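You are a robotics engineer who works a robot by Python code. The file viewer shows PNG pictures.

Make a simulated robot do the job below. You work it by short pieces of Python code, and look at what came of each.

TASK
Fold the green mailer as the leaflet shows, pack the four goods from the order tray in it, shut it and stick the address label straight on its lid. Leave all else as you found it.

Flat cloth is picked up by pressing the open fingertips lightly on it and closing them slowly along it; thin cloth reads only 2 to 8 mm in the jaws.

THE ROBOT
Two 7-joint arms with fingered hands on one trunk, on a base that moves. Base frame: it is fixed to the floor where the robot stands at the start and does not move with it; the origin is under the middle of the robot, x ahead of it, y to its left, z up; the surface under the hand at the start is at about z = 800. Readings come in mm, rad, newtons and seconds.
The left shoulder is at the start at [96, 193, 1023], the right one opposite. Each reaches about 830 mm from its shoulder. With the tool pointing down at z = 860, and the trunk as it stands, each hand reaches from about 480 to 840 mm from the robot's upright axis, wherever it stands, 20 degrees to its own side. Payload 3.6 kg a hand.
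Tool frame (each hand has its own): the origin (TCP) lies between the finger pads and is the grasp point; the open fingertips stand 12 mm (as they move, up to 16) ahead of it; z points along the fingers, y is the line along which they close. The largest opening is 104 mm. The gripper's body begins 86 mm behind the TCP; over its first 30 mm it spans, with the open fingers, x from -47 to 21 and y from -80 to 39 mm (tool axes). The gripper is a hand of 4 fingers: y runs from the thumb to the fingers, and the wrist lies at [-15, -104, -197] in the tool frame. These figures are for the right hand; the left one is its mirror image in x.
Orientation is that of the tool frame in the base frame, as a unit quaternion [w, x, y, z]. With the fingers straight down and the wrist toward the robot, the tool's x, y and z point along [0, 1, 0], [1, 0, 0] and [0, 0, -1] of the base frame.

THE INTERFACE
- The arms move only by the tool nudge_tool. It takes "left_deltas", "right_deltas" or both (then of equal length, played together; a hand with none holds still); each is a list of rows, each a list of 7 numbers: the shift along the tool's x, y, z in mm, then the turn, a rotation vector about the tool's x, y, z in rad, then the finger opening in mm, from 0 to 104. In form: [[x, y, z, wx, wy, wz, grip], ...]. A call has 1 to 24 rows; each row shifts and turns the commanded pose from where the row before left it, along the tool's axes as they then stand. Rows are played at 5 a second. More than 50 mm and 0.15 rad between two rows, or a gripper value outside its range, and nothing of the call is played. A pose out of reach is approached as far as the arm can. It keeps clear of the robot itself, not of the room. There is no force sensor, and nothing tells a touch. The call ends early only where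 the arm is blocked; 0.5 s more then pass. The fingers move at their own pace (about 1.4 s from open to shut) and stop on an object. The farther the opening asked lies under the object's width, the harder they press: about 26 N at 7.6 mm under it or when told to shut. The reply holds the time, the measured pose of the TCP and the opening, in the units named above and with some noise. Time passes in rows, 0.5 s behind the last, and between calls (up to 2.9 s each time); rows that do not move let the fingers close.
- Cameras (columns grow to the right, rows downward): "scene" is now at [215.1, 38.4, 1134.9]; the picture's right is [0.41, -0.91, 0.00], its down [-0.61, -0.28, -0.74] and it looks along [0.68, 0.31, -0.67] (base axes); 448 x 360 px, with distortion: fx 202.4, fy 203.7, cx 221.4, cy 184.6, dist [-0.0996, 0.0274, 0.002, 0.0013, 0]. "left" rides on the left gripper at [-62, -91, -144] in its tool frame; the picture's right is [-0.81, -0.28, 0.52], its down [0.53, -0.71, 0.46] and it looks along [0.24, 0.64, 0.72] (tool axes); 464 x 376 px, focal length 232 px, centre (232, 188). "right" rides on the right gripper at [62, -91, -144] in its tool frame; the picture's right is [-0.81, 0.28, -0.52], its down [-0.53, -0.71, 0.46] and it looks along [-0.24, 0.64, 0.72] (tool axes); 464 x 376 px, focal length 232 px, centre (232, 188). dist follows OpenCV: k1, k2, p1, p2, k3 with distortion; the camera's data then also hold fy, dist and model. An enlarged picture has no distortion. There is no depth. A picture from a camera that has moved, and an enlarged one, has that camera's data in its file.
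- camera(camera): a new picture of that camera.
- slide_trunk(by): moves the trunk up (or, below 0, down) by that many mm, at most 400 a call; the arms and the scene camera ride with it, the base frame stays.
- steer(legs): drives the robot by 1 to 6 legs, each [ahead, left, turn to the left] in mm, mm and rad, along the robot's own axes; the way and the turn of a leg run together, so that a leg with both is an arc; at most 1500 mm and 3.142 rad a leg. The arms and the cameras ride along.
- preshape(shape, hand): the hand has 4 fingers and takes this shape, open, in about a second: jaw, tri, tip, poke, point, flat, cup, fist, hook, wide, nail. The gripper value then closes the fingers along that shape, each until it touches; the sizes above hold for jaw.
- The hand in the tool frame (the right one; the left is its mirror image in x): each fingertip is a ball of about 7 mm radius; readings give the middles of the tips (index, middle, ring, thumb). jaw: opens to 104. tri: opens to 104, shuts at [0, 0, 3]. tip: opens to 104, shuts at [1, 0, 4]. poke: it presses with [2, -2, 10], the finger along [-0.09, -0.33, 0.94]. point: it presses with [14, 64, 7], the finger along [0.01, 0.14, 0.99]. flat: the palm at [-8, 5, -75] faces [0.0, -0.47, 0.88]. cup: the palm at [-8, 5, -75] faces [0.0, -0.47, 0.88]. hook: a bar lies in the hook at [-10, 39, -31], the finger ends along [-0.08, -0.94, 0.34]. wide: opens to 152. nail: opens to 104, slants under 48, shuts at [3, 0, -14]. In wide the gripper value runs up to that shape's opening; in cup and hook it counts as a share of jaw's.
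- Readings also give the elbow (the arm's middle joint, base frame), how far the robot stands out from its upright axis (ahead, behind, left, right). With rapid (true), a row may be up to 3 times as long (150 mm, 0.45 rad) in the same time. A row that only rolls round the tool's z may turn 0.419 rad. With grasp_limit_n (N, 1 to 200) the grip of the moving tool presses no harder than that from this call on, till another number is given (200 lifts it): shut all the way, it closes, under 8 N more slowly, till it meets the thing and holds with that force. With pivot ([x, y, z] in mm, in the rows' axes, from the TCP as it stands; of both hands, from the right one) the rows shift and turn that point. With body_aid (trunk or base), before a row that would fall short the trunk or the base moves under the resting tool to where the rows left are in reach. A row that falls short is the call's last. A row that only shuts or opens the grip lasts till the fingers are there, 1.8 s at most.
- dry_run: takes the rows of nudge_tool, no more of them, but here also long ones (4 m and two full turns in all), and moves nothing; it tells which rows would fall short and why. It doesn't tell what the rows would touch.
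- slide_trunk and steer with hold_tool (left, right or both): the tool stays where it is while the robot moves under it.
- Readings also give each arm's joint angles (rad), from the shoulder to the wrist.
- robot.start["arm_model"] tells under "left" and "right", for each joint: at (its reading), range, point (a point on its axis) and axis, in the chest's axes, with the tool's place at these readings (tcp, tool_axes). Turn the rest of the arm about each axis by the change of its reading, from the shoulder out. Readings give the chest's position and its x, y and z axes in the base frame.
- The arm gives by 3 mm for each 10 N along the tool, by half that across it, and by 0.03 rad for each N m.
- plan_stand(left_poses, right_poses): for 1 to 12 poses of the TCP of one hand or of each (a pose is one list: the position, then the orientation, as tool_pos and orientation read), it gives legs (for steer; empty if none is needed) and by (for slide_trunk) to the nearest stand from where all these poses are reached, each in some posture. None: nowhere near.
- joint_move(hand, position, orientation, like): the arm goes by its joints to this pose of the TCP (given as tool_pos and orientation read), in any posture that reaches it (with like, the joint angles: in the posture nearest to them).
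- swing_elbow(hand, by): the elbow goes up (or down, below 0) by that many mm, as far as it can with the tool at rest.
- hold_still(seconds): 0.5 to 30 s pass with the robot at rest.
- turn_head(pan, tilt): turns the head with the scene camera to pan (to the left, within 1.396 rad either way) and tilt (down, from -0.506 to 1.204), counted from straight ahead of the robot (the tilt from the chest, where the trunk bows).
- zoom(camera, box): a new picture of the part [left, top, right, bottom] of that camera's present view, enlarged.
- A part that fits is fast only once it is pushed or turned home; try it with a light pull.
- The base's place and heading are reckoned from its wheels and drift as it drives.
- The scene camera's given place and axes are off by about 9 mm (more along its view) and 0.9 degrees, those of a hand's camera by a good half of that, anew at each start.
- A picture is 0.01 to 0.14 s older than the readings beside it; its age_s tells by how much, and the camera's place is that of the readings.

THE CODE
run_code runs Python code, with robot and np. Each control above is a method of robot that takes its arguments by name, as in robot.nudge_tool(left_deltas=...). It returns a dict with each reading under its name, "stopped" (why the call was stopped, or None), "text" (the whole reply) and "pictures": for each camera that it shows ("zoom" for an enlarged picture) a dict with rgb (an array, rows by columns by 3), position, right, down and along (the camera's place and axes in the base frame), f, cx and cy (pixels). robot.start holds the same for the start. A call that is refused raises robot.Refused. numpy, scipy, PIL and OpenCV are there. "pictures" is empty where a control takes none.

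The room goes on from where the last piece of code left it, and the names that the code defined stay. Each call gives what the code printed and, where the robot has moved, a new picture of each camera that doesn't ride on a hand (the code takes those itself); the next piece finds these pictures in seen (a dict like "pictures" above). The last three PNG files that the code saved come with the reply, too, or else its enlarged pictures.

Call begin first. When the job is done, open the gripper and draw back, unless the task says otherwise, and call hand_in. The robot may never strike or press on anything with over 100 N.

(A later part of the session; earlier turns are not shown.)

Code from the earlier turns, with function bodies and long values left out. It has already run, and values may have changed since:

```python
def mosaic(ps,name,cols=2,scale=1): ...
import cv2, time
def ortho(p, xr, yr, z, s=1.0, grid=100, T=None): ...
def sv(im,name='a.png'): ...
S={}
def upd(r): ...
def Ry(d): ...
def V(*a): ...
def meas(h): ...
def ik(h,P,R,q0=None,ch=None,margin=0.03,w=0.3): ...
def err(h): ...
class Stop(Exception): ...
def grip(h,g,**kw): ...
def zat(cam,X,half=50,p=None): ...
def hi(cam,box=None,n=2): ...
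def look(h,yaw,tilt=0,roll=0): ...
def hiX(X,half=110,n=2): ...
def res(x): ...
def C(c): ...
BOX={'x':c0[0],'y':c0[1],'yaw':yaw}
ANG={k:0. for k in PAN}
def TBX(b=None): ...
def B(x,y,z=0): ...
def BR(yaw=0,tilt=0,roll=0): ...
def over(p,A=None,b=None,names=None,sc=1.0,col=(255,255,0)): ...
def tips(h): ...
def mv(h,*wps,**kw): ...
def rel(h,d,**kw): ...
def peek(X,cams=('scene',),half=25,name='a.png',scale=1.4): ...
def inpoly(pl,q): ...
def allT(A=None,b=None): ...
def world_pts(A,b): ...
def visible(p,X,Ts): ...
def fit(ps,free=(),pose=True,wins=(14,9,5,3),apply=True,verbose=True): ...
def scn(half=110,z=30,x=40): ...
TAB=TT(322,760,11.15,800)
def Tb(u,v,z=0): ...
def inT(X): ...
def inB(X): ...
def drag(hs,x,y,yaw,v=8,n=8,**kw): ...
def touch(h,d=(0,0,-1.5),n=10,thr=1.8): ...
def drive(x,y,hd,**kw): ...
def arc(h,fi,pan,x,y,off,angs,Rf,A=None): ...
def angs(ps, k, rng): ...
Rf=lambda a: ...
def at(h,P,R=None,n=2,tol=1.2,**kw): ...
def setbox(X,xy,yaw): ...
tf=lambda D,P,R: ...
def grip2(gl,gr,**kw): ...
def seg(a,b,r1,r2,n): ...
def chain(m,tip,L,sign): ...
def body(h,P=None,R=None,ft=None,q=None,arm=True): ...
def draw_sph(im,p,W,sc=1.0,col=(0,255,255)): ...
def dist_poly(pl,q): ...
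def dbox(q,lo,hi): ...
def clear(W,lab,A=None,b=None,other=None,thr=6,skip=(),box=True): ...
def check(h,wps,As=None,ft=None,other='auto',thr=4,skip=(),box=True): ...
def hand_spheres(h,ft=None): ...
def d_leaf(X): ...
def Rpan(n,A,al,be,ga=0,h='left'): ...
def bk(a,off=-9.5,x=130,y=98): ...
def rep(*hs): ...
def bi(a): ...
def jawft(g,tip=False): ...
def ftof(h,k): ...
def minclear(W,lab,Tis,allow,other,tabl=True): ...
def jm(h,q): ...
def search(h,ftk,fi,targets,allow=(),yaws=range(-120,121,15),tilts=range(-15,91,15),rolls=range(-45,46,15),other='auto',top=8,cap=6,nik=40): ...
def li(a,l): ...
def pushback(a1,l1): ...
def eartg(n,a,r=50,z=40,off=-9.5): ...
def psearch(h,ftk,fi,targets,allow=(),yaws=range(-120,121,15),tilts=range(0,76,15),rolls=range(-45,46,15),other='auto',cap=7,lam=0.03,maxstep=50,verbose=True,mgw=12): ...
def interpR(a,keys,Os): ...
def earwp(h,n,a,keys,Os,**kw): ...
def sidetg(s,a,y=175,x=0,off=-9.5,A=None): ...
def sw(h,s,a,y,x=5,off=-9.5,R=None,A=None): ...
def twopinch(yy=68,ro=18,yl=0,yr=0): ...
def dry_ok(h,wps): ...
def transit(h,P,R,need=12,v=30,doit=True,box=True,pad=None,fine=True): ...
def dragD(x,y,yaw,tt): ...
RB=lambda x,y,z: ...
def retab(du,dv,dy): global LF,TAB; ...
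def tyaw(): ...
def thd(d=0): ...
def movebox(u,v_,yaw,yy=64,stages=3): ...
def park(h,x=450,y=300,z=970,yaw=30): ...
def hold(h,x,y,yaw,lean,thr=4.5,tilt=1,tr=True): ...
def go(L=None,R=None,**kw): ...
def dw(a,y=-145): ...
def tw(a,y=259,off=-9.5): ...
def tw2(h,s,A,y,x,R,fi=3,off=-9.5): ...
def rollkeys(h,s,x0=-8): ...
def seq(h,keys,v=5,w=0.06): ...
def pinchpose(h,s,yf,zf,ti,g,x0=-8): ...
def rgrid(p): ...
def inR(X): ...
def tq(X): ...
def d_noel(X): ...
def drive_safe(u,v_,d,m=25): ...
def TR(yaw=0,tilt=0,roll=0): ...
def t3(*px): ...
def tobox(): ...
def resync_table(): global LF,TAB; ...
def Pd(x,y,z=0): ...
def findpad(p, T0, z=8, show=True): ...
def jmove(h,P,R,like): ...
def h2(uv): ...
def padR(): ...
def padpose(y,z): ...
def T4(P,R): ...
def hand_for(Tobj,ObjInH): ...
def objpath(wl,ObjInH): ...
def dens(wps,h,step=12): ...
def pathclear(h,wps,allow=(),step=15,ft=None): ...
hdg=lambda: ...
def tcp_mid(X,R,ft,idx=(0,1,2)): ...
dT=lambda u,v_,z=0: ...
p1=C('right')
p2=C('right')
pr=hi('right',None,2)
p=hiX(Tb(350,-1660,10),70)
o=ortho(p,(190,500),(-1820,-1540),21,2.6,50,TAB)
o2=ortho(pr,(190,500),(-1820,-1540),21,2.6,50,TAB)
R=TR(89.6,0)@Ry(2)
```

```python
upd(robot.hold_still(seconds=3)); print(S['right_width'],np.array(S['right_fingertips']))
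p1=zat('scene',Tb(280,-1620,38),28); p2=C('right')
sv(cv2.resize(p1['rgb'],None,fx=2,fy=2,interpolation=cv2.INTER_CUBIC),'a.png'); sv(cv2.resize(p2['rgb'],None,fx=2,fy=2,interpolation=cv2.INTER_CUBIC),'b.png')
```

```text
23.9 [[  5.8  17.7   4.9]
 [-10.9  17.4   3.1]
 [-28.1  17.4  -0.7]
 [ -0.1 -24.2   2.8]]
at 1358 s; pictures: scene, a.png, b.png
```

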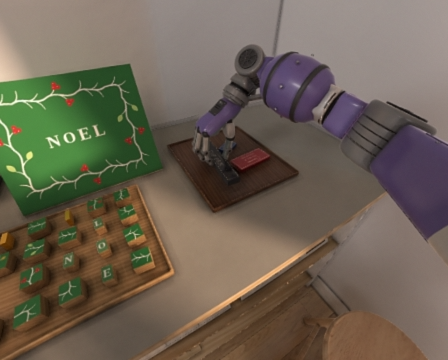

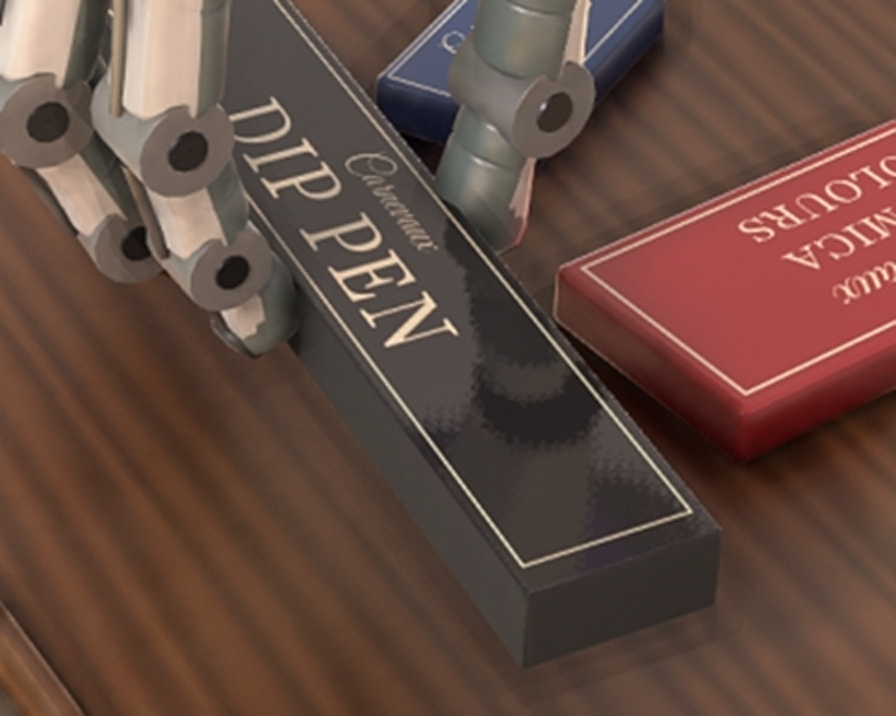

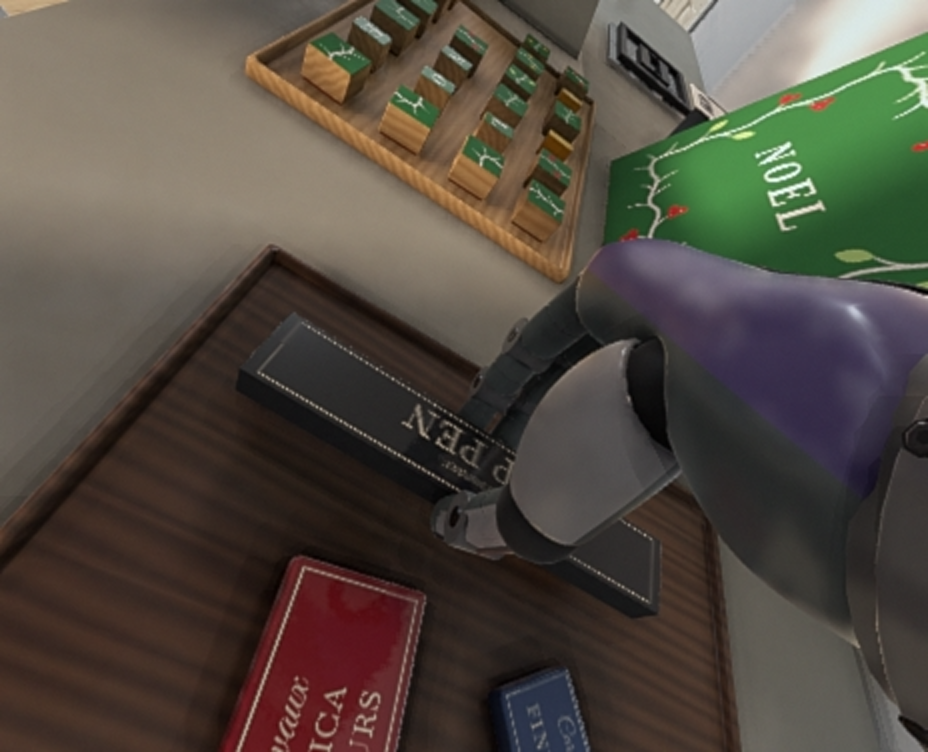

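```python
rel('right',(0,0,80),v=12)
Rc=look(0,hdg()+25,0)
wps=[(Tb(240,-1640,150),TR(55,0)),(RB(480,-230,980),Rc)]
pathclear('right',wps,step=30); print(dry_ok('right',wps))
mv('right',*wps,v=15,w=0.08); print(S['right_width'],S['right_joint angles'])
drive_safe(-570,-1375,0); print(S['right_width'])
peek(meas('right')[0],('right',),half=120)
```

```text
right [ 965.8 -722.2  923.5] err [-1.3  0.8 -1. ] [ 0.2  0.4 -0.3] w 23.9
['f2-noel 61', 'f2-noel 68', 'f2-noel 76', 'f2-noel 84', 'f2-noel 92', 'f2-noel 101', 'f2-noel 110', 'f2-noel 119', 'f2-noel 124', 'f1-noel 129', 'f1-noel 133', 'f1-noel 138', 'f1-noel 143', 'f0-noel 148', 'f0-noel 153', 'f0-noel 157']
[ 2.07  1.2  -0.87  2.12  1.54 -1.5   0.46]
(True, 'every row is in reach')
right [ 851.4 -761.7  981.1] err [-0.5  1.7  1.1] [ 0.3 -0.  -0.1] w 24.0
24.0 [2.269, 1.251, -1.112, 2.124, 1.581, -1.414, 0.463]
drive clearance (np.float64(110.53508431123183), 'x-table')
robot [47.1, -695.4, 0.24] None
24.0
at 1366 s; pictures: scene, a.png
```

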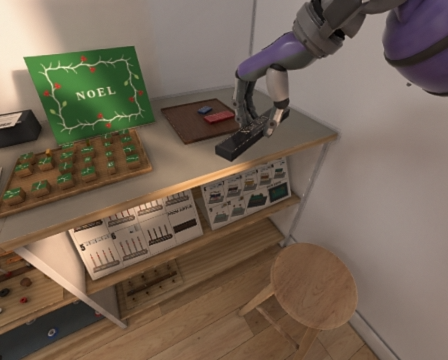

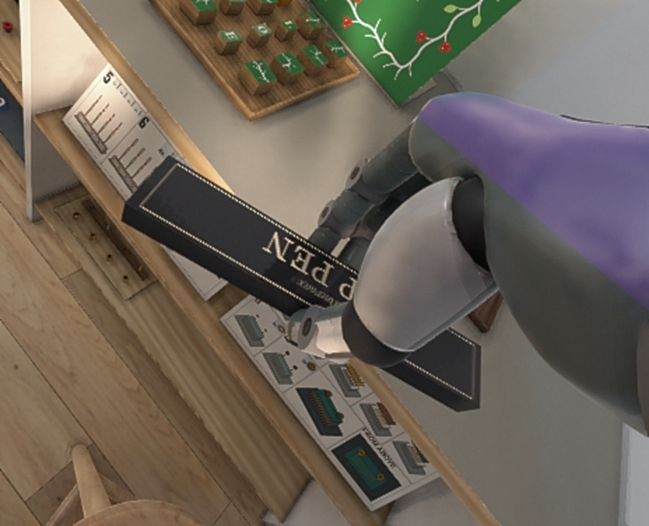

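```python
drive_safe(-570,-200,0); drive_safe(-470,-200,6)
upd(robot.turn_head(pan=0,tilt=0.7))
p=scn(125,z=70,x=20); fit([p],[],wins=(30,20,14,9,5,3)); sv(over(p),'a.png'); print(S['right_width'])
```

```text
drive clearance (np.float64(173.11619468045365), 'x-rwall')
robot [-226.0, 444.3, 0.261] None
drive clearance (np.float64(112.51252050384889), 'x-front')
robot [-132.6, 472.2, 0.35] None
{'x': 433.0, 'y': 647.7, 'yaw': 31.5} n 315 med 0.52
22.9
at 1379 s; pictures: scene, a.png
```

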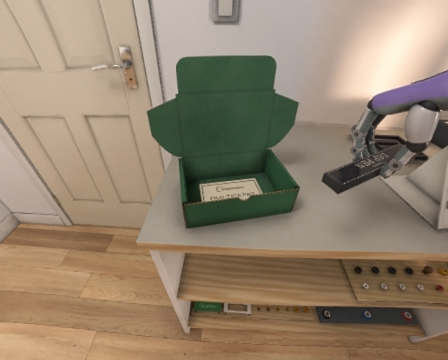

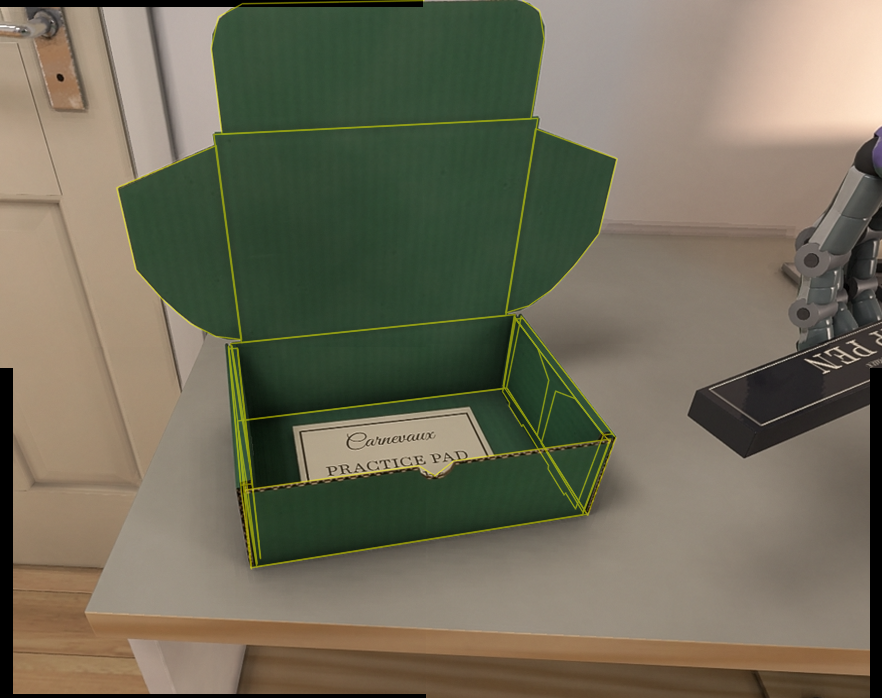

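```python
resync_table()
Tis={n:np.linalg.inv(T) for n,T in allT().items()}
q0=np.array(S['right_joint angles'])
ftopen=np.array([[6,26,4],[-11,26,4],[-28,27,0],[0,-27,3.]])
for tilt in (0,8,15):
  for x in (20,28,36,42):
    R=BR(0,tilt); P=B(x,0,8+15); q,e=ik('right',P,R,q0)
    print(tilt,x,round(e,1),minclear(*body('right',P,R,hand_spheres('right'),q),Tis,[('*','base')],None),minclear(*body('right',P,R,hand_spheres('right',ftopen),q),Tis,[('*','base')],None),minclear(*body('right',P+V(0,0,60),R,hand_spheres('right'),q),Tis,[('*','base')],None))
o=ortho(p,(-80,80),(-120,120),8,3,20,TBX()); sv(o,'a.png')
```

```text
drift [-28.8  19.7] 2.99
0 20 0.0 (np.float64(7.780519817461936), 'f1-back') (np.float64(3.417728754328664), 'f1-back') (np.float64(9.412669708913086), 'f1-lid')
0 28 0.0 (np.float64(-0.21094329808101975), 'f1-back') (np.float64(-4.573734361214292), 'f1-back') (np.float64(1.4145680812562205), 'f1-lid')
0 36 0.0 (np.float64(-8.20240641362409), 'f1-back') (np.float64(-10.467994569847406), 'f2-back') (np.float64(-6.5835335464007585), 'f1-lid')
0 42 0.0 (np.float64(-10.780023980076143), 'f1-lid') (np.float64(-10.938707375977591), 'f0-lid') (np.float64(-10.51005172965074), 'f2-lid')
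8 20 0.0 (np.float64(10.316409853477012), 't3-table') (np.float64(9.475777551989609), 'f1-back') (np.float64(15.113483052661422), 'f1-lid')
8 28 0.0 (np.float64(5.6172802680237055), 'f1-back') (np.float64(1.4843144364466525), 'f1-back') (np.float64(7.115381425004443), 'f1-lid')
8 36 0.0 (np.float64(-2.3741828475193643), 'f1-back') (np.float64(-6.507148679096417), 'f1-back') (np.float64(-0.8827202026525356), 'f1-lid')
8 42 0.0 (np.float64(-8.367780184176581), 'f1-back') (np.float64(-10.382862374228012), 'f2-back') (np.float64(-6.881296423395156), 'f1-lid')
15 20 0.0 (np.float64(7.489136284096617), 't3-table') (np.float64(6.571257792551819), 't3-table') (np.float64(20.664066537326562), 'f1-lid')
15 28 0.0 (np.float64(7.489136284096617), 't3-table') (np.float64(6.571257792551819), 't3-table') (np.float64(12.665964909669697), 'f1-lid')
15 36 0.0 (np.float64(3.2708731975169485), 'f1-back') (np.float64(-1.3062076358363583), 'f1-back') (np.float64(4.667863282012718), 'f1-lid')
15 42 0.0 (np.float64(-2.7227241391403822), 'f1-back') (np.float64(-7.299804972493689), 'f1-back') (np.float64(-1.3307129387300165), 'f1-lid')
at 1379 s; pictures: a.png
```

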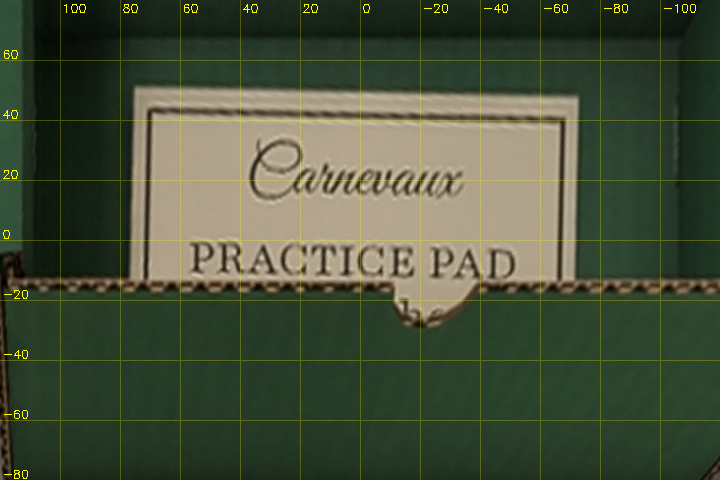

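```python
R=BR(0,15)@Ry(2)
wps=[(B(-20,-130,150),BR(0,8)),(B(5,-40,125),R),(B(28,1.5,105),R),(B(33,1.5,40),R)]
pathclear('right',wps,step=25); print(dry_ok('right',wps))
mv('right',*wps[:3],v=15,w=0.07)
pr=C('right'); sv(over(pr),'b.png')
at('right',*wps[3],v=8)
peek(B(30,0,20),('scene','right'),half=70)
```

```text
['t0-outR 102', 't0-outR 90', 't0-spR 82', 't0-spR 77', 't3-spR 70', 'f1-dustR 54', 'f1-dustR 51', 'f1-lid 46', 'f1-lid 41', 'f1-lid 36', 'f1-lid 29', 'f1-lid 21', 'f1-lid 13', 'f1-lid 11', 'f1-lid 9', 'f1-lid 7']
[ 2.16  0.57 -1.59  1.86  0.67 -1.14  1.3 ]
(True, 'every row is in reach')
right [456.4 664.8 906.5] err [0.3 1.2 0. ] [-0.3 -0.   0.1] w 22.6
right at [460.6 666.7 841.9] [0.2 0.5 0.4] [-0.1 -0.   0.3]
at 1386 s; pictures: scene, b.png, a.png
```

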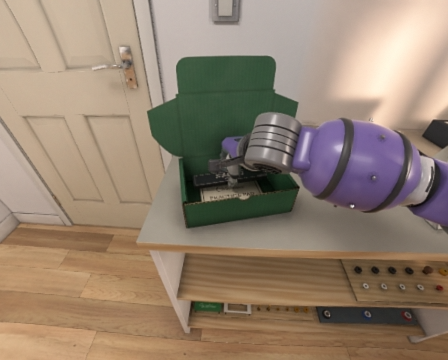

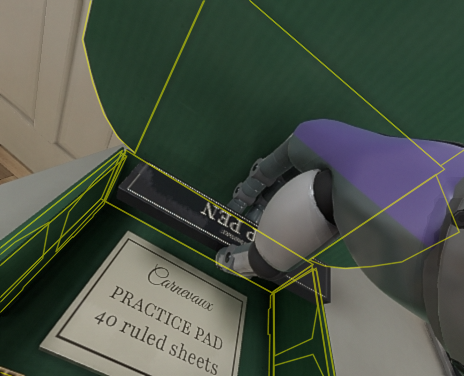

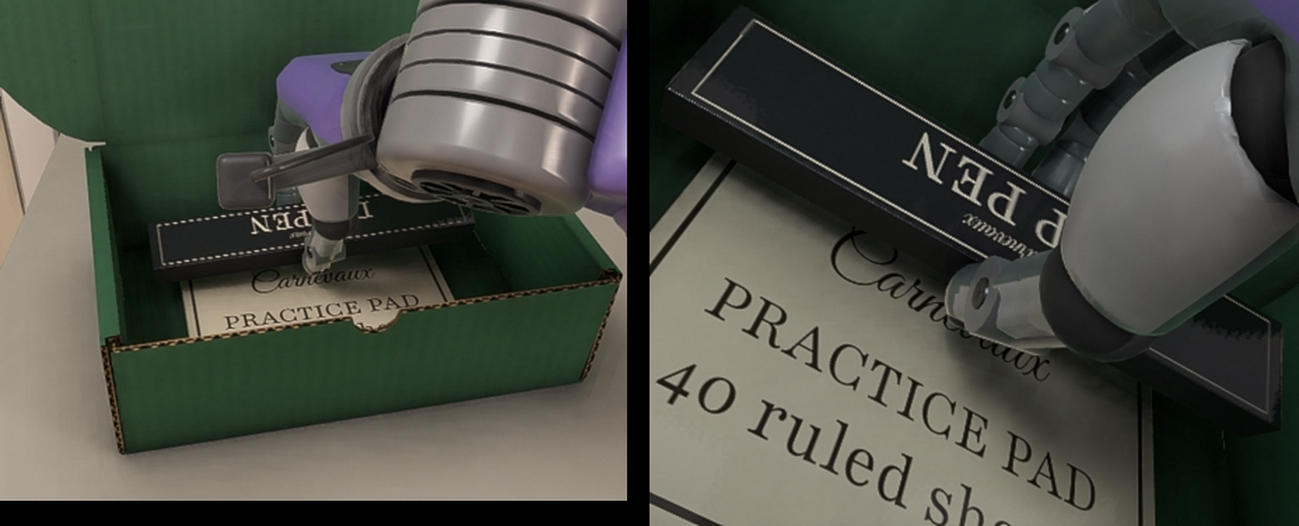

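```python
mv('right',(B(33,1.5,29),R),v=4,quiet=True)
for i in range(4):
    rel('right',(0,0,-1.2),quiet=True); e=err('right')[0][2]; print(round(e,1),[inB(w)[2].round(1) for w in tips('right')])
    if e>1.8: break
print(grip('right',40))
rel('right',V(0,0,25)-TBX()[:3,0]*3,v=6,quiet=True)
p1=C('right')
mv('right',(B(5,0,125),R),v=15)
p2=C('right'); mosaic([p1,p2],'a.png',cols=2,scale=1.4)
```

```text
0.6 [np.float64(28.5), np.float64(29.6), np.float64(32.4), np.float64(19.5)]
1.4 [np.float64(28.1), np.float64(29.2), np.float64(32.0), np.float64(19.1)]
3.1 [np.float64(28.6), np.float64(29.7), np.float64(32.3), np.float64(19.6)]
43.7
right [437.1 651.9 927.3] err [-0.2  1.6  0.8] [0.1 0.  0.2] w 39.4
at 1394 s; pictures: scene, a.png
```

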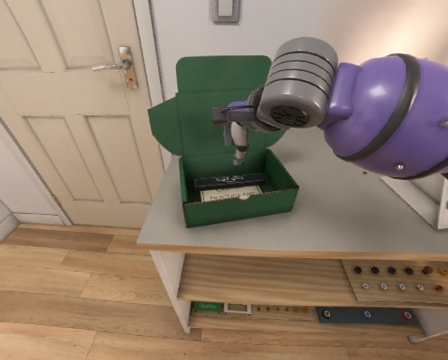

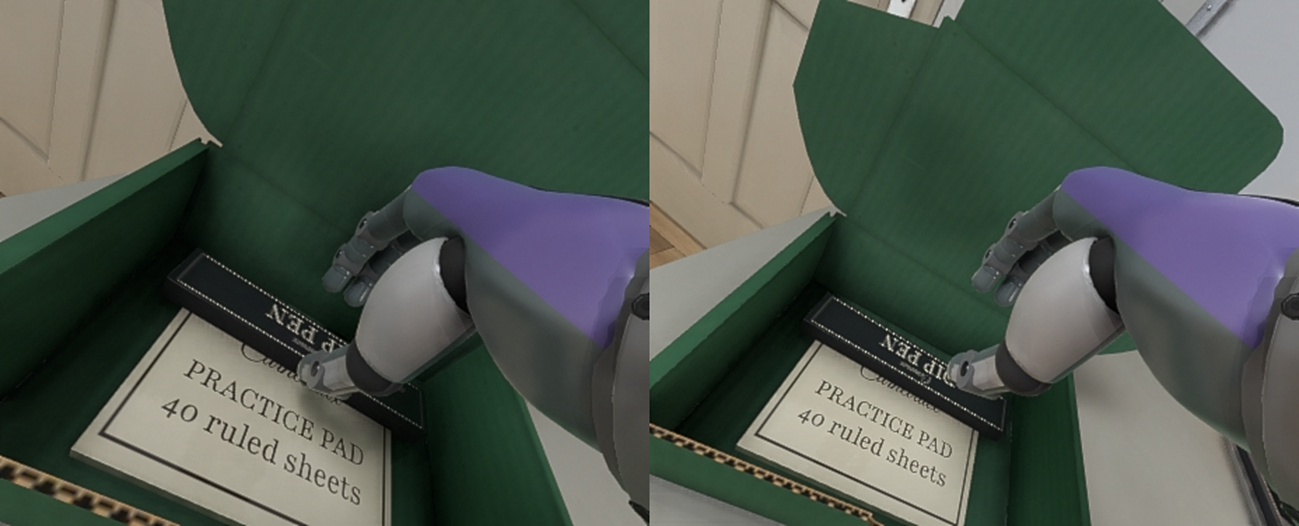

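```python
p=C('right'); fit([p],[],wins=(9,5,3)); print(BOX); BOXT=np.linalg.inv(TAB)@TBX()
def totray():
    transit('right',RB(480,-230,980),look(0,hdg()+20,10),fine=False)
    drive_safe(-590,-200,0); drive_safe(-590,-1375,0)
    upd(robot.turn_head(pan=-0.45,tilt=0.75))
    p=hiX(Tb(200,-1650,5),150)
    sv(ortho(p,(-60,620),(-2100,-1250),0,1.2,100,TAB),'a.png')
totray()
```

```text
{'x': 433.1, 'y': 648.0, 'yaw': 29.6} n 156 med 1.27
{'x': 433.0629391583546, 'y': 647.9646966224024, 'yaw': 29.61780115941034}
drive clearance (np.float64(115.76536170060368), 'x-outR')
robot [-262.9, 426.7, 0.286] None
drive clearance (np.float64(157.0571614152068), 'x-rwall')
robot [96.6, -701.2, 0.328] None
at 1410 s; pictures: scene, a.png
```

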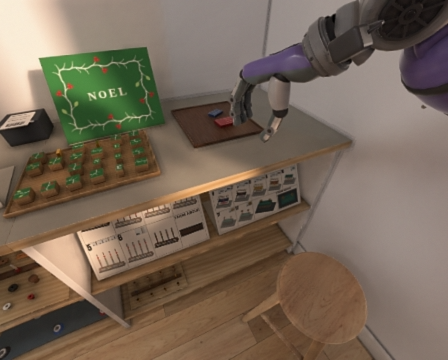

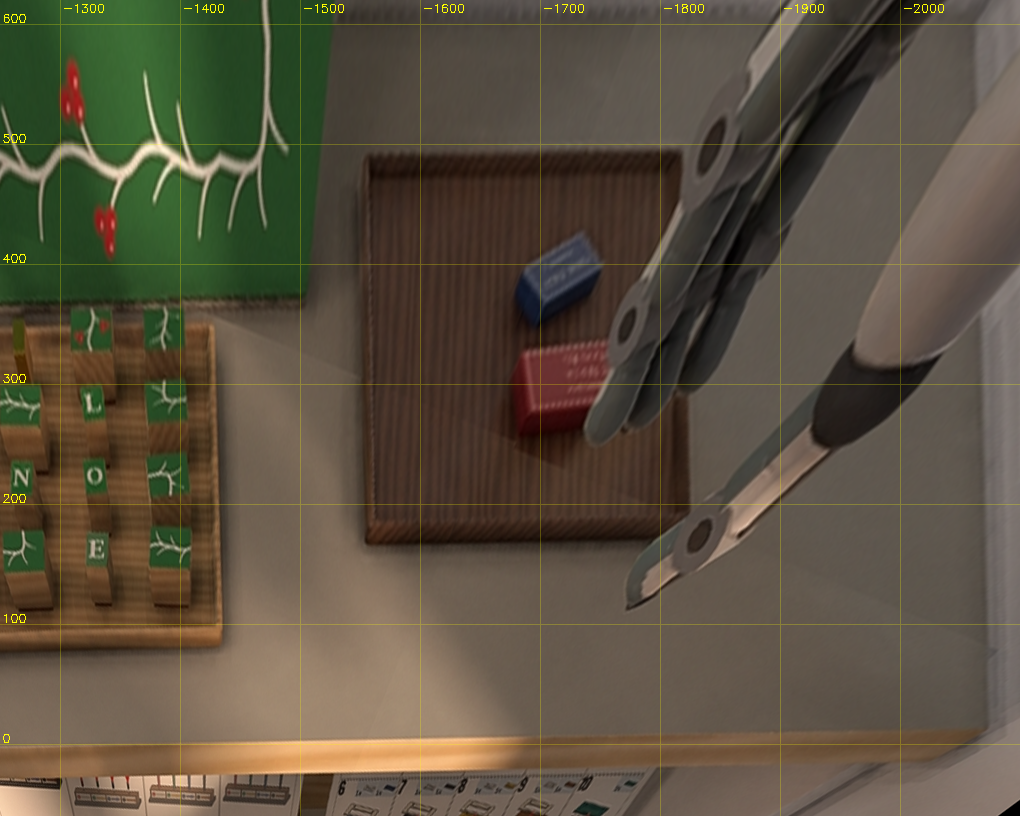

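```python
drive_safe(-370,-1372,-3)
grip('right',66,grasp_limit_n=12)
transit('right',Tb(275,-1745,90),TR(6,0))
pr=hi('right',None,2); p=hiX(Tb(320,-1700,10),60)
o=ortho(p,(190,450),(-1830,-1600),17,2.8,50,TAB);o2=ortho(pr,(190,450),(-1830,-1600),17,2.8,50,TAB); sv(np.hstack([o,o2]),'a.png'); print(np.array(S['right_fingertips']),S['right_joint angles'])
```

```text
drive clearance (np.float64(151.97342726940815), 'x-rwall')
robot [288.0, -628.1, 0.255] None
right at [1013.  -802.1  891.6] [-0.2  0.3  1.6] [-0.3  0.2 -0.2]
[[  6.1  39.4   4.1]
 [-11.3  40.5   4. ]
 [-27.6  40.2  -0.2]
 [ -0.6 -39.4   1.9]] [2.035, 0.993, -1.148, 1.363, 1.295, -1.201, 0.197]
at 1418 s; pictures: scene, a.png
```

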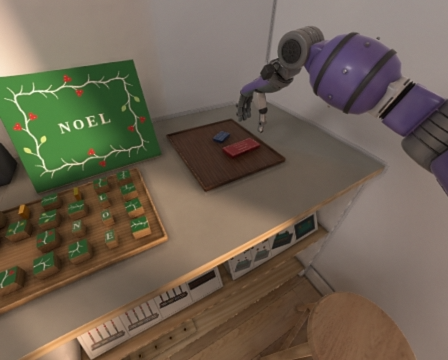

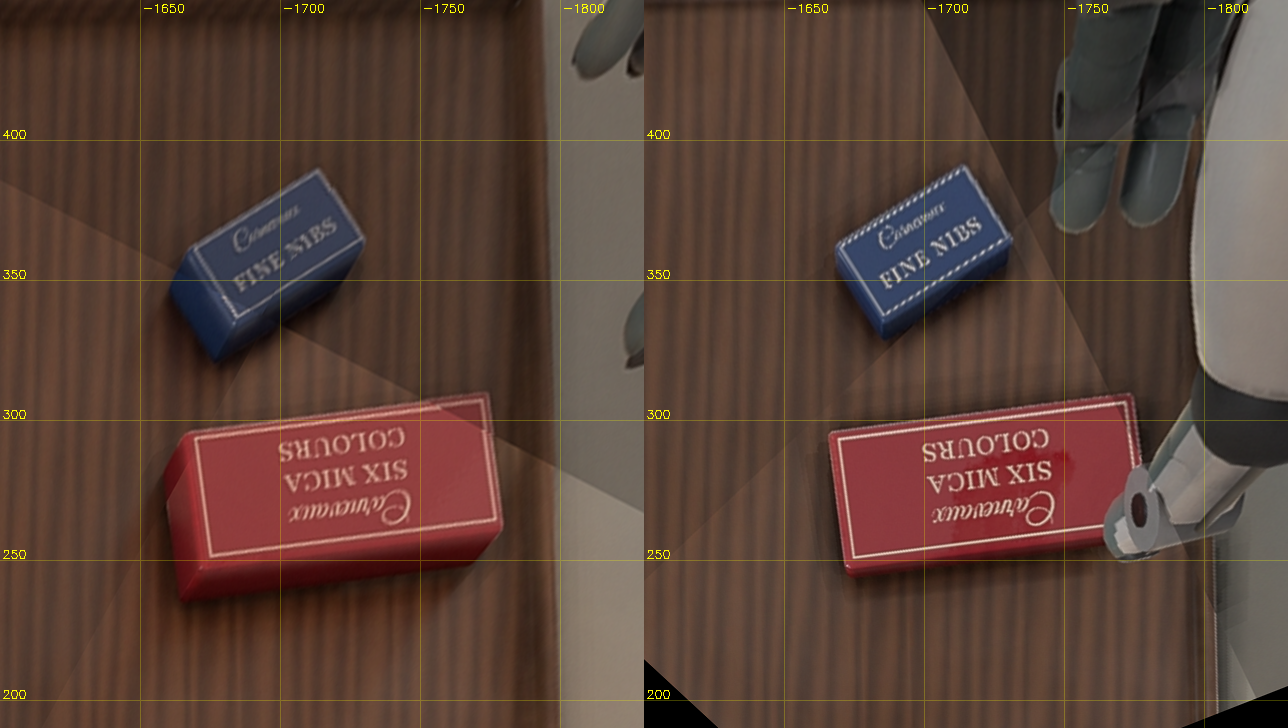

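```python
def down_to_floor(h,zstop,n=8,thr=1.6):
    for i in range(n):
        rel(h,(0,0,-1.2),quiet=True); e=err(h)[0][2]; zt=tips(h)[:,2]-800; print(round(e,1),zt.round(1))
        if zt.min()<zstop and e>thr: break
R=TR(7.2,0)@Ry(5)
at('right',Tb(278.5,-1721,38),R,v=10)
mv('right',(Tb(278.5,-1721,21),R),v=5)
down_to_floor('right',15.5)
rel('right',(0,0,1.8),quiet=True)
print(grip('right',0,grasp_limit_n=10)); print(np.array(S['right_fingertips']),err('right'),tips('right')[:,2]-800)
ZG=meas('right')[0][2]-805.5
rel('right',(0,0,22),v=5)
upd(robot.hold_still(seconds=2)); print(S['right_width'],np.array(S['right_fingertips']))
peek(Tb(278,-1721,35),('scene','right'),half=30)
```

```text
right at [1010.3 -779.3  838. ] [ 0.7 -0.9  0. ] [ 0.   0.  -0.1]
right [1010.9 -778.5  821.7] err [ 1.3 -0.1  0.7] [-0.  -0.1 -0.2] w 67.5
0.2 [16.5 15.1 17.9 18. ]
0.6 [15.7 14.3 17.1 17.2]
1.7 [15.7 14.4 17.2 17. ]
43.7
[[  5.5  27.    3.6]
 [-10.8  27.3   4.2]
 [-28.9  25.9   1.1]
 [  0.6 -33.5   3. ]] (array([ 0.858,  0.367, -0.9  ]), array([-0.017, -0.069, -0.09 ])) [15.215 13.209 14.733 15.33 ]
right [1011.3 -777.2  841.5] err [1.7 1.2 0.3] [0. 0. 0.] w 43.1
43.1 [[  6.1  25.8   3.9]
 [-10.8  27.3   4.2]
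 [-28.   27.4   0.4]
 [  0.7 -34.8   3.4]]
at 1428 s; pictures: scene, a.png
```

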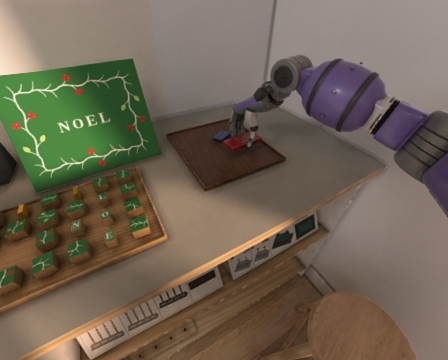

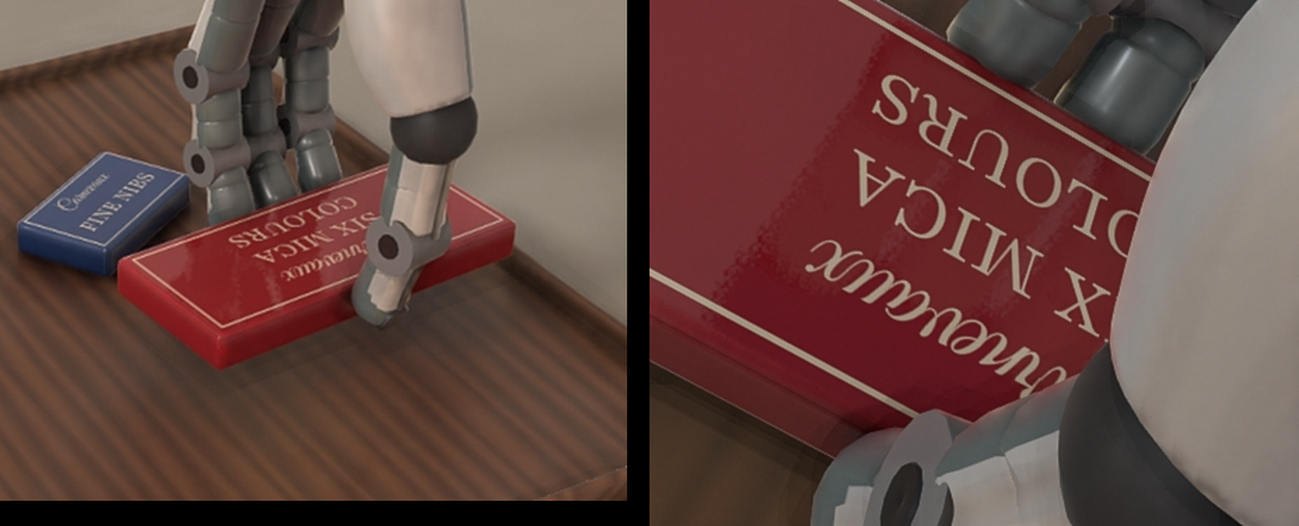

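```python
def carry_to_box():
    rel('right',(0,0,70),v=12,quiet=True)
    wps=[(RB(480,-230,980),look(0,hdg()+25,0)@Ry(5))]
    pathclear('right',wps,step=50); print(dry_ok('right',wps))
    mv('right',*wps,v=15,w=0.08); w0=S['right_width']
    drive_safe(-570,-1375,0); print(w0,S['right_width'])
    if S['right_width']<w0-8: raise Stop('lost')
    drive_safe(-570,-200,0); drive_safe(-470,-200,6)
    upd(robot.turn_head(pan=0,tilt=0.7))
    p=scn(125,z=70,x=20); fit([p],[],wins=(30,20,14,9,5,3)); sv(over(p),'a.png'); print(S['right_width']); return p
p=carry_to_box()
resync_table(); sv(ortho(p,(-60,300),(-450,60),0,1.8,50,TAB),'b.png')
```

```text
['t1-table 112', 't1-table 126', 't1-table 139', 't1-table 153', 'fore-rwall 167']
[ 2.06  1.22 -0.9   2.08  1.6  -1.44  0.45]
(True, 'every row is in reach')
right [ 810.1 -730.   980.8] err [-0.5 -0.5  0.8] [ 0.2 -0.  -0.2] w 43.1
drive clearance (np.float64(159.6886773271167), 'x-rwall')
robot [96.4, -694.6, 0.29] None
43.1 42.5
drive clearance (np.float64(165.749132624278), 'x-rwall')
robot [-241.0, 436.3, 0.306] None
drive clearance (np.float64(103.82181599156792), 'x-front')
robot [-145.0, 461.3, 0.399] None
{'x': 408.9, 'y': 671.4, 'yaw': 34.3} n 276 med 0.87
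42.9
drift [-31.4  17.4] 4.69
at 1449 s; pictures: scene, a.png, b.png
```

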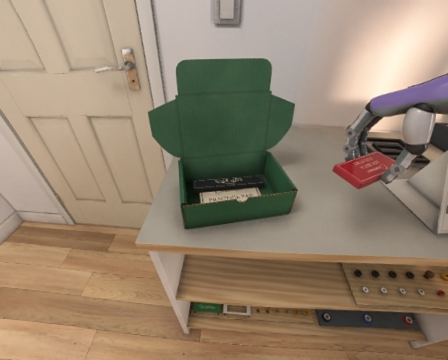

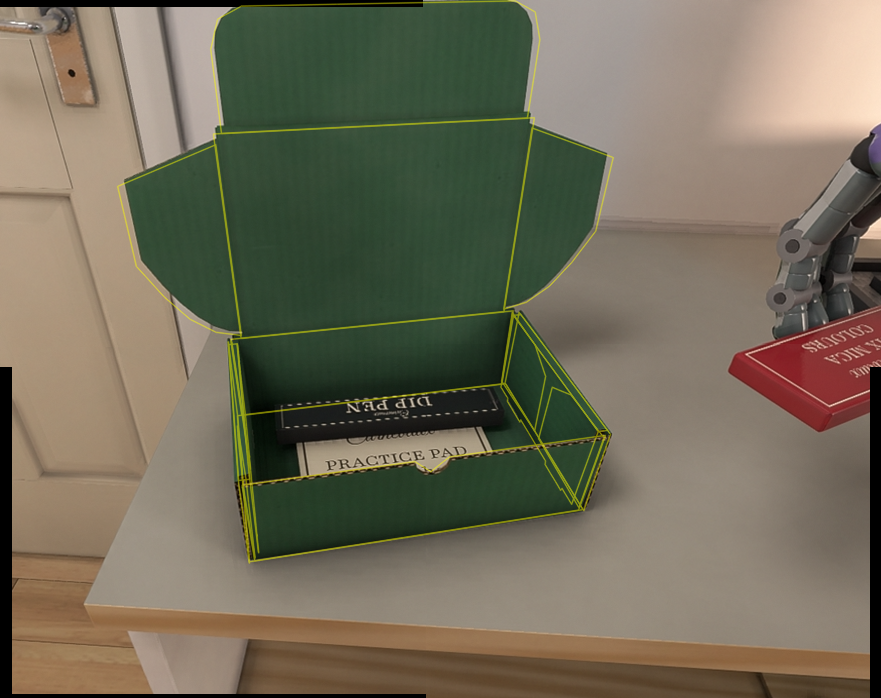

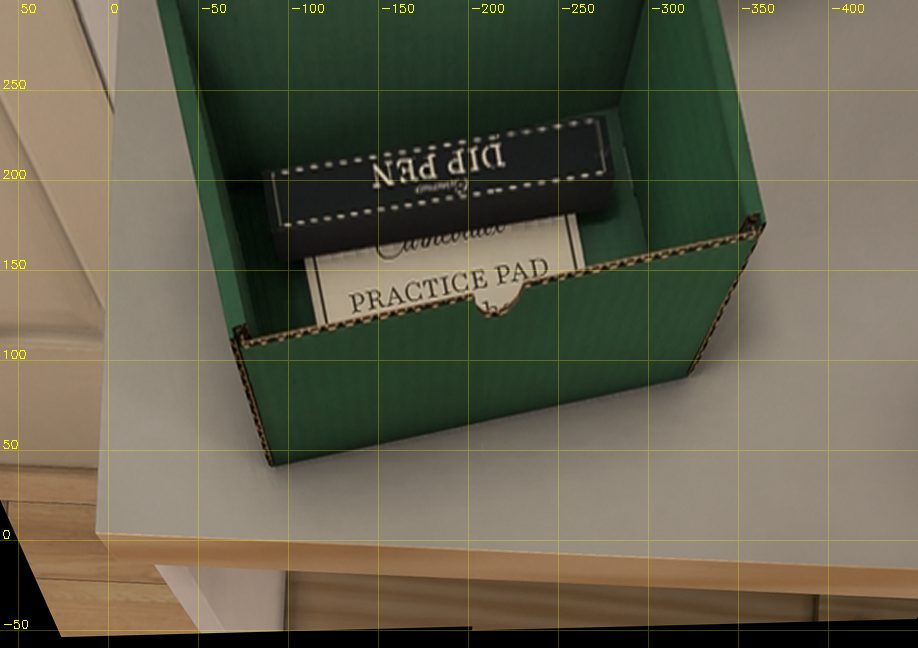

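```python
retab(3.3,6.3,-2.4)
fit([p],['lid'],wins=(14,9,5,3)); print(ANG); BOXT=np.linalg.inv(TAB)@TBX(); print(BOXT[:2,3],BOX['yaw']-tyaw())
sv(over(p),'a.png'); sv(ortho(p,(-80,80),(-120,120),23.5,3,20,TBX()),'b.png')
```

```text
{'x': 409.2, 'y': 671.2, 'yaw': 34.1, 'lid': -3.7} n 309 med 0.86
{'base': 0.0, 'front': 88.20800665908016, 'back': 87.35283528052648, 'lid': -3.6633856268640805, 'tuck': 1.2282317277542278, 'feL': 88.93190612134809, 'beL': 92.02573509816185, 'outL': 91.26110759803906, 'spL': 90, 'inL': 90, 'dustL': 0.0, 'feR': 90, 'beR': 90, 'outR': 89.24972296106483, 'spR': 90, 'inR': 90, 'dustR': 3.2968462129916998}
[ 144.046 -189.58 ] 15.02669345692161
at 1449 s; pictures: a.png, b.png
```

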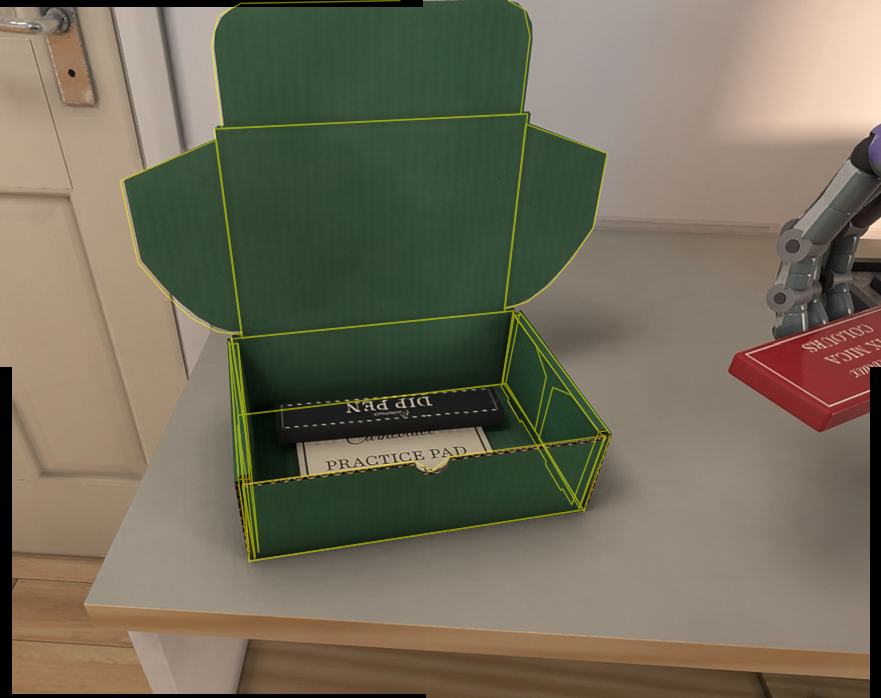

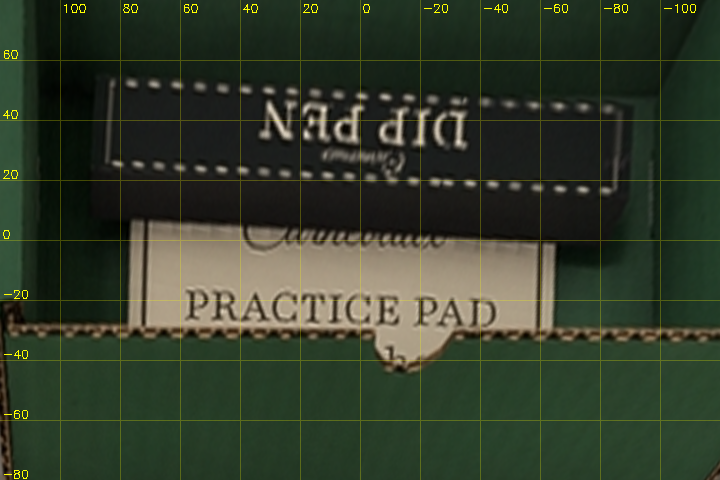

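```python
Tis={n:np.linalg.inv(T) for n,T in allT().items()}
q0=np.array(S['right_joint angles'])
ftopen=np.array([[6,35,4],[-11,35,4],[-28,35,0],[0,-36,3.]])
for tilt in (0,-5):
  for x in (-26,-22,-18):
    R=BR(-2,tilt)@Ry(5); P=B(x,30,8+ZG); q,e=ik('right',P,R,q0)
    print(tilt,x,round(e,1),minclear(*body('right',P,R,hand_spheres('right'),q),Tis,[('*','base')],None,),minclear(*body('right',P,R,hand_spheres('right',ftopen),q),Tis,[('*','base')],None),q.round(2))
print(ZG)
```

```text
0 -26 0.0 (np.float64(-4.955066648454757), 'f3-front') (np.float64(-4.944523549625806), 'f3-front') [ 2.13  0.53 -1.55  1.9   0.92 -1.29  1.32]
0 -22 0.0 (np.float64(-1.496375291586446), 'f3-front') (np.float64(-1.511773357335091), 'f3-front') [ 2.13  0.52 -1.55  1.88  0.92 -1.29  1.31]
0 -18 0.0 (np.float64(2.188814024128984), 'f3-front') (np.float64(2.157983541878675), 'f3-front') [ 2.14  0.51 -1.56  1.86  0.93 -1.28  1.3 ]
-5 -26 0.0 (np.float64(-0.7500410870558198), 'f3-front') (np.float64(-1.970374565585189), 'f3-front') [ 2.14  0.5  -1.53  1.82  1.03 -1.31  1.25]
-5 -22 0.0 (np.float64(3.248002673050223), 'f3-front') (np.float64(2.0276691945209677), 'f3-front') [ 2.14  0.49 -1.53  1.8   1.03 -1.31  1.24]
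-5 -18 0.0 (np.float64(7.224724834502354), 't1-table') (np.float64(6.025712954627124), 'f3-front') [ 2.15  0.49 -1.54  1.78  1.04 -1.3   1.23]
12.799999999999955
at 1449 s; pictures: none, as the robot has not moved
```

```python
R=BR(-2,-5)@Ry(5)
wps=[(B(-40,-100,140),R),(B(-18,34,110),R),(B(-19,34,40),R)]
pathclear('right',wps,step=25); print(dry_ok('right',wps))
mv('right',*wps[:2],v=15,w=0.07)
pr=C('right'); sv(over(pr),'b.png')
mv('right',(B(-18,34,75),R),v=10); at('right',*wps[2],v=8)
peek(B(-20,30,20),('scene','right'),half=70)
```

```text
['t0-outR 97', 't0-spR 84', 't0-spR 74', 't0-spR 66', 't1-spR 58', 't1-spR 51', 't2-spR 49', 't3-front 50', 't3-front 46', 't3-front 42', 't3-front 40', 't3-front 37', 't3-front 22', 't3-front 13', 'f3-front 7']
[ 2.15  0.47 -1.47  1.79  1.05 -1.36  1.21]
(True, 'every row is in reach')
right [375.2 690.  911. ] err [ 0.   0.7 -0.5] [-0.4 -0.2  0.1] w 42.9
right [376.  689.4 875.3] err [ 0.8  0.1 -1.2] [-0.2 -0.2  0.1] w 42.9
right at [373.9 687.7 842. ] [-0.5 -1.   0.5] [-0.2 -0.1  0.1]
at 1458 s; pictures: scene, b.png, a.png
```

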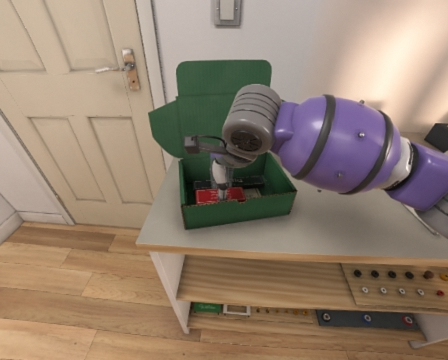

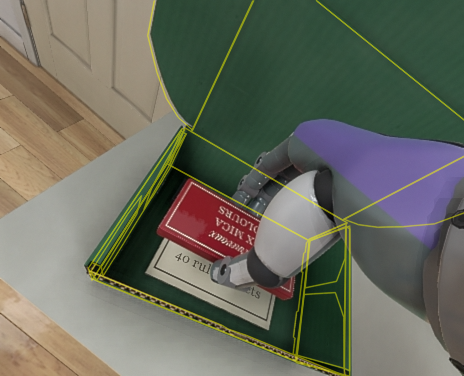

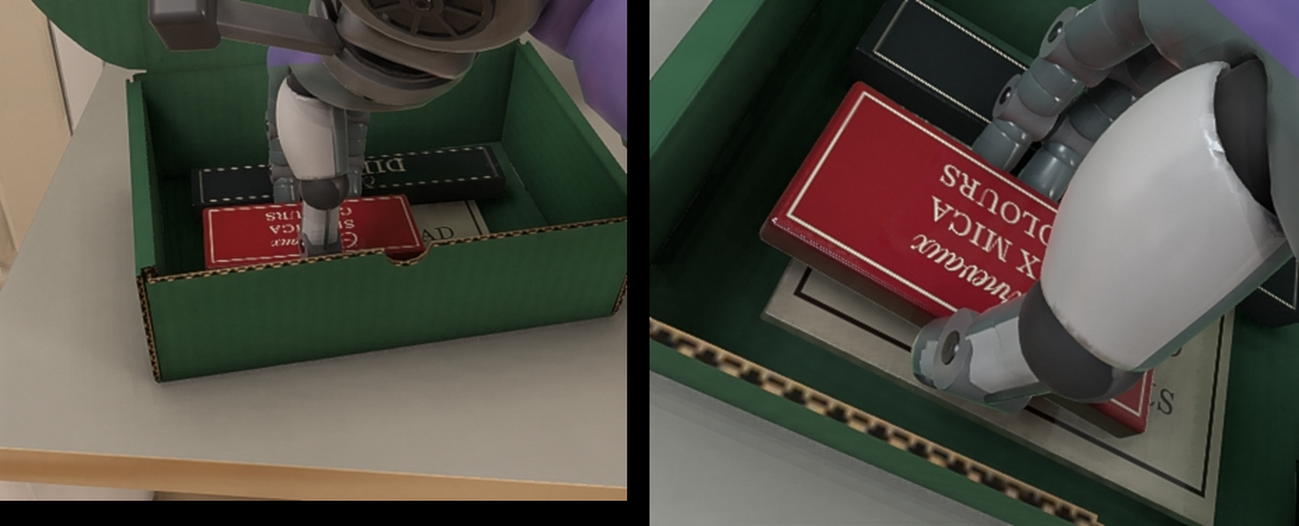

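```python
mv('right',(B(-19,34,26),R),v=5,quiet=True)
for i in range(4):
    rel('right',(0,0,-1.2),quiet=True); e=err('right')[0][2]; print(round(e,1),np.round([inB(w)[2] for w in tips('right')],1))
    if e>1.6: break
rel('right',(0,0,1),quiet=True)
print(grip('right',57))
rel('right',V(0,0,25)+TBX()[:3,0]*2,v=6,quiet=True)
p1=C('right')
mv('right',(B(-12,25,125),R),v=15)
p2=C('right'); mosaic([p1,p2],'a.png',cols=2,scale=1.4)
```

```text
5.0 [24.6 23.3 25.4 29.3]
58.3
right [385.7 685.  927.9] err [ 0.5 -0.2  1.4] [-0.3 -0.  -0. ] w 56.7
at 1464 s; pictures: scene, a.png
```

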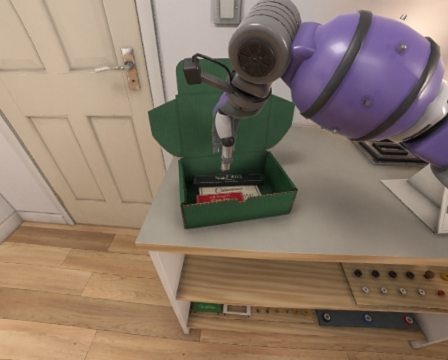

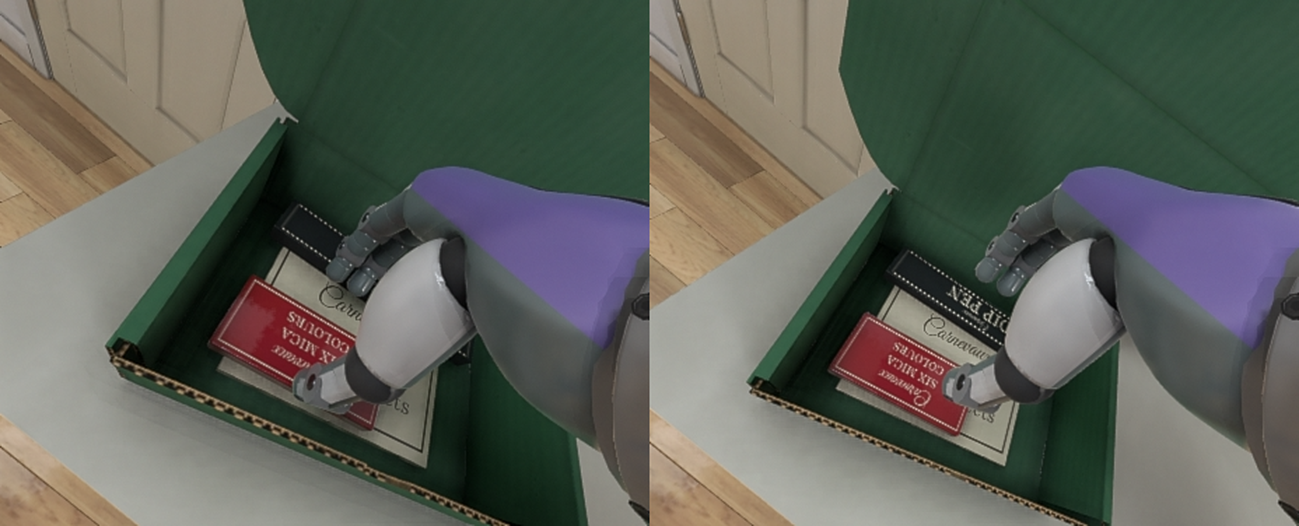

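```python
transit('right',RB(480,-230,980),look(0,hdg()+20,10),fine=False)
p=scn(125,z=70,x=20); fit([p],['lid'],wins=(9,5,3)); BOXT=np.linalg.inv(TAB)@TBX(); sv(ortho(p,(-80,80),(-120,120),23.5,3,20,TBX()),'b.png')
totray()
```

```text
{'x': 409.2, 'y': 671.5, 'yaw': 34.2, 'lid': -3.5} n 290 med 0.8
drive clearance (np.float64(119.05073163420603), 'x-outR')
robot [-280.4, 420.0, 0.336] None
drive clearance (np.float64(160.02785924928912), 'x-rwall')
robot [95.8, -694.2, 0.347] None
at 1483 s; pictures: scene, b.png, a.png
```

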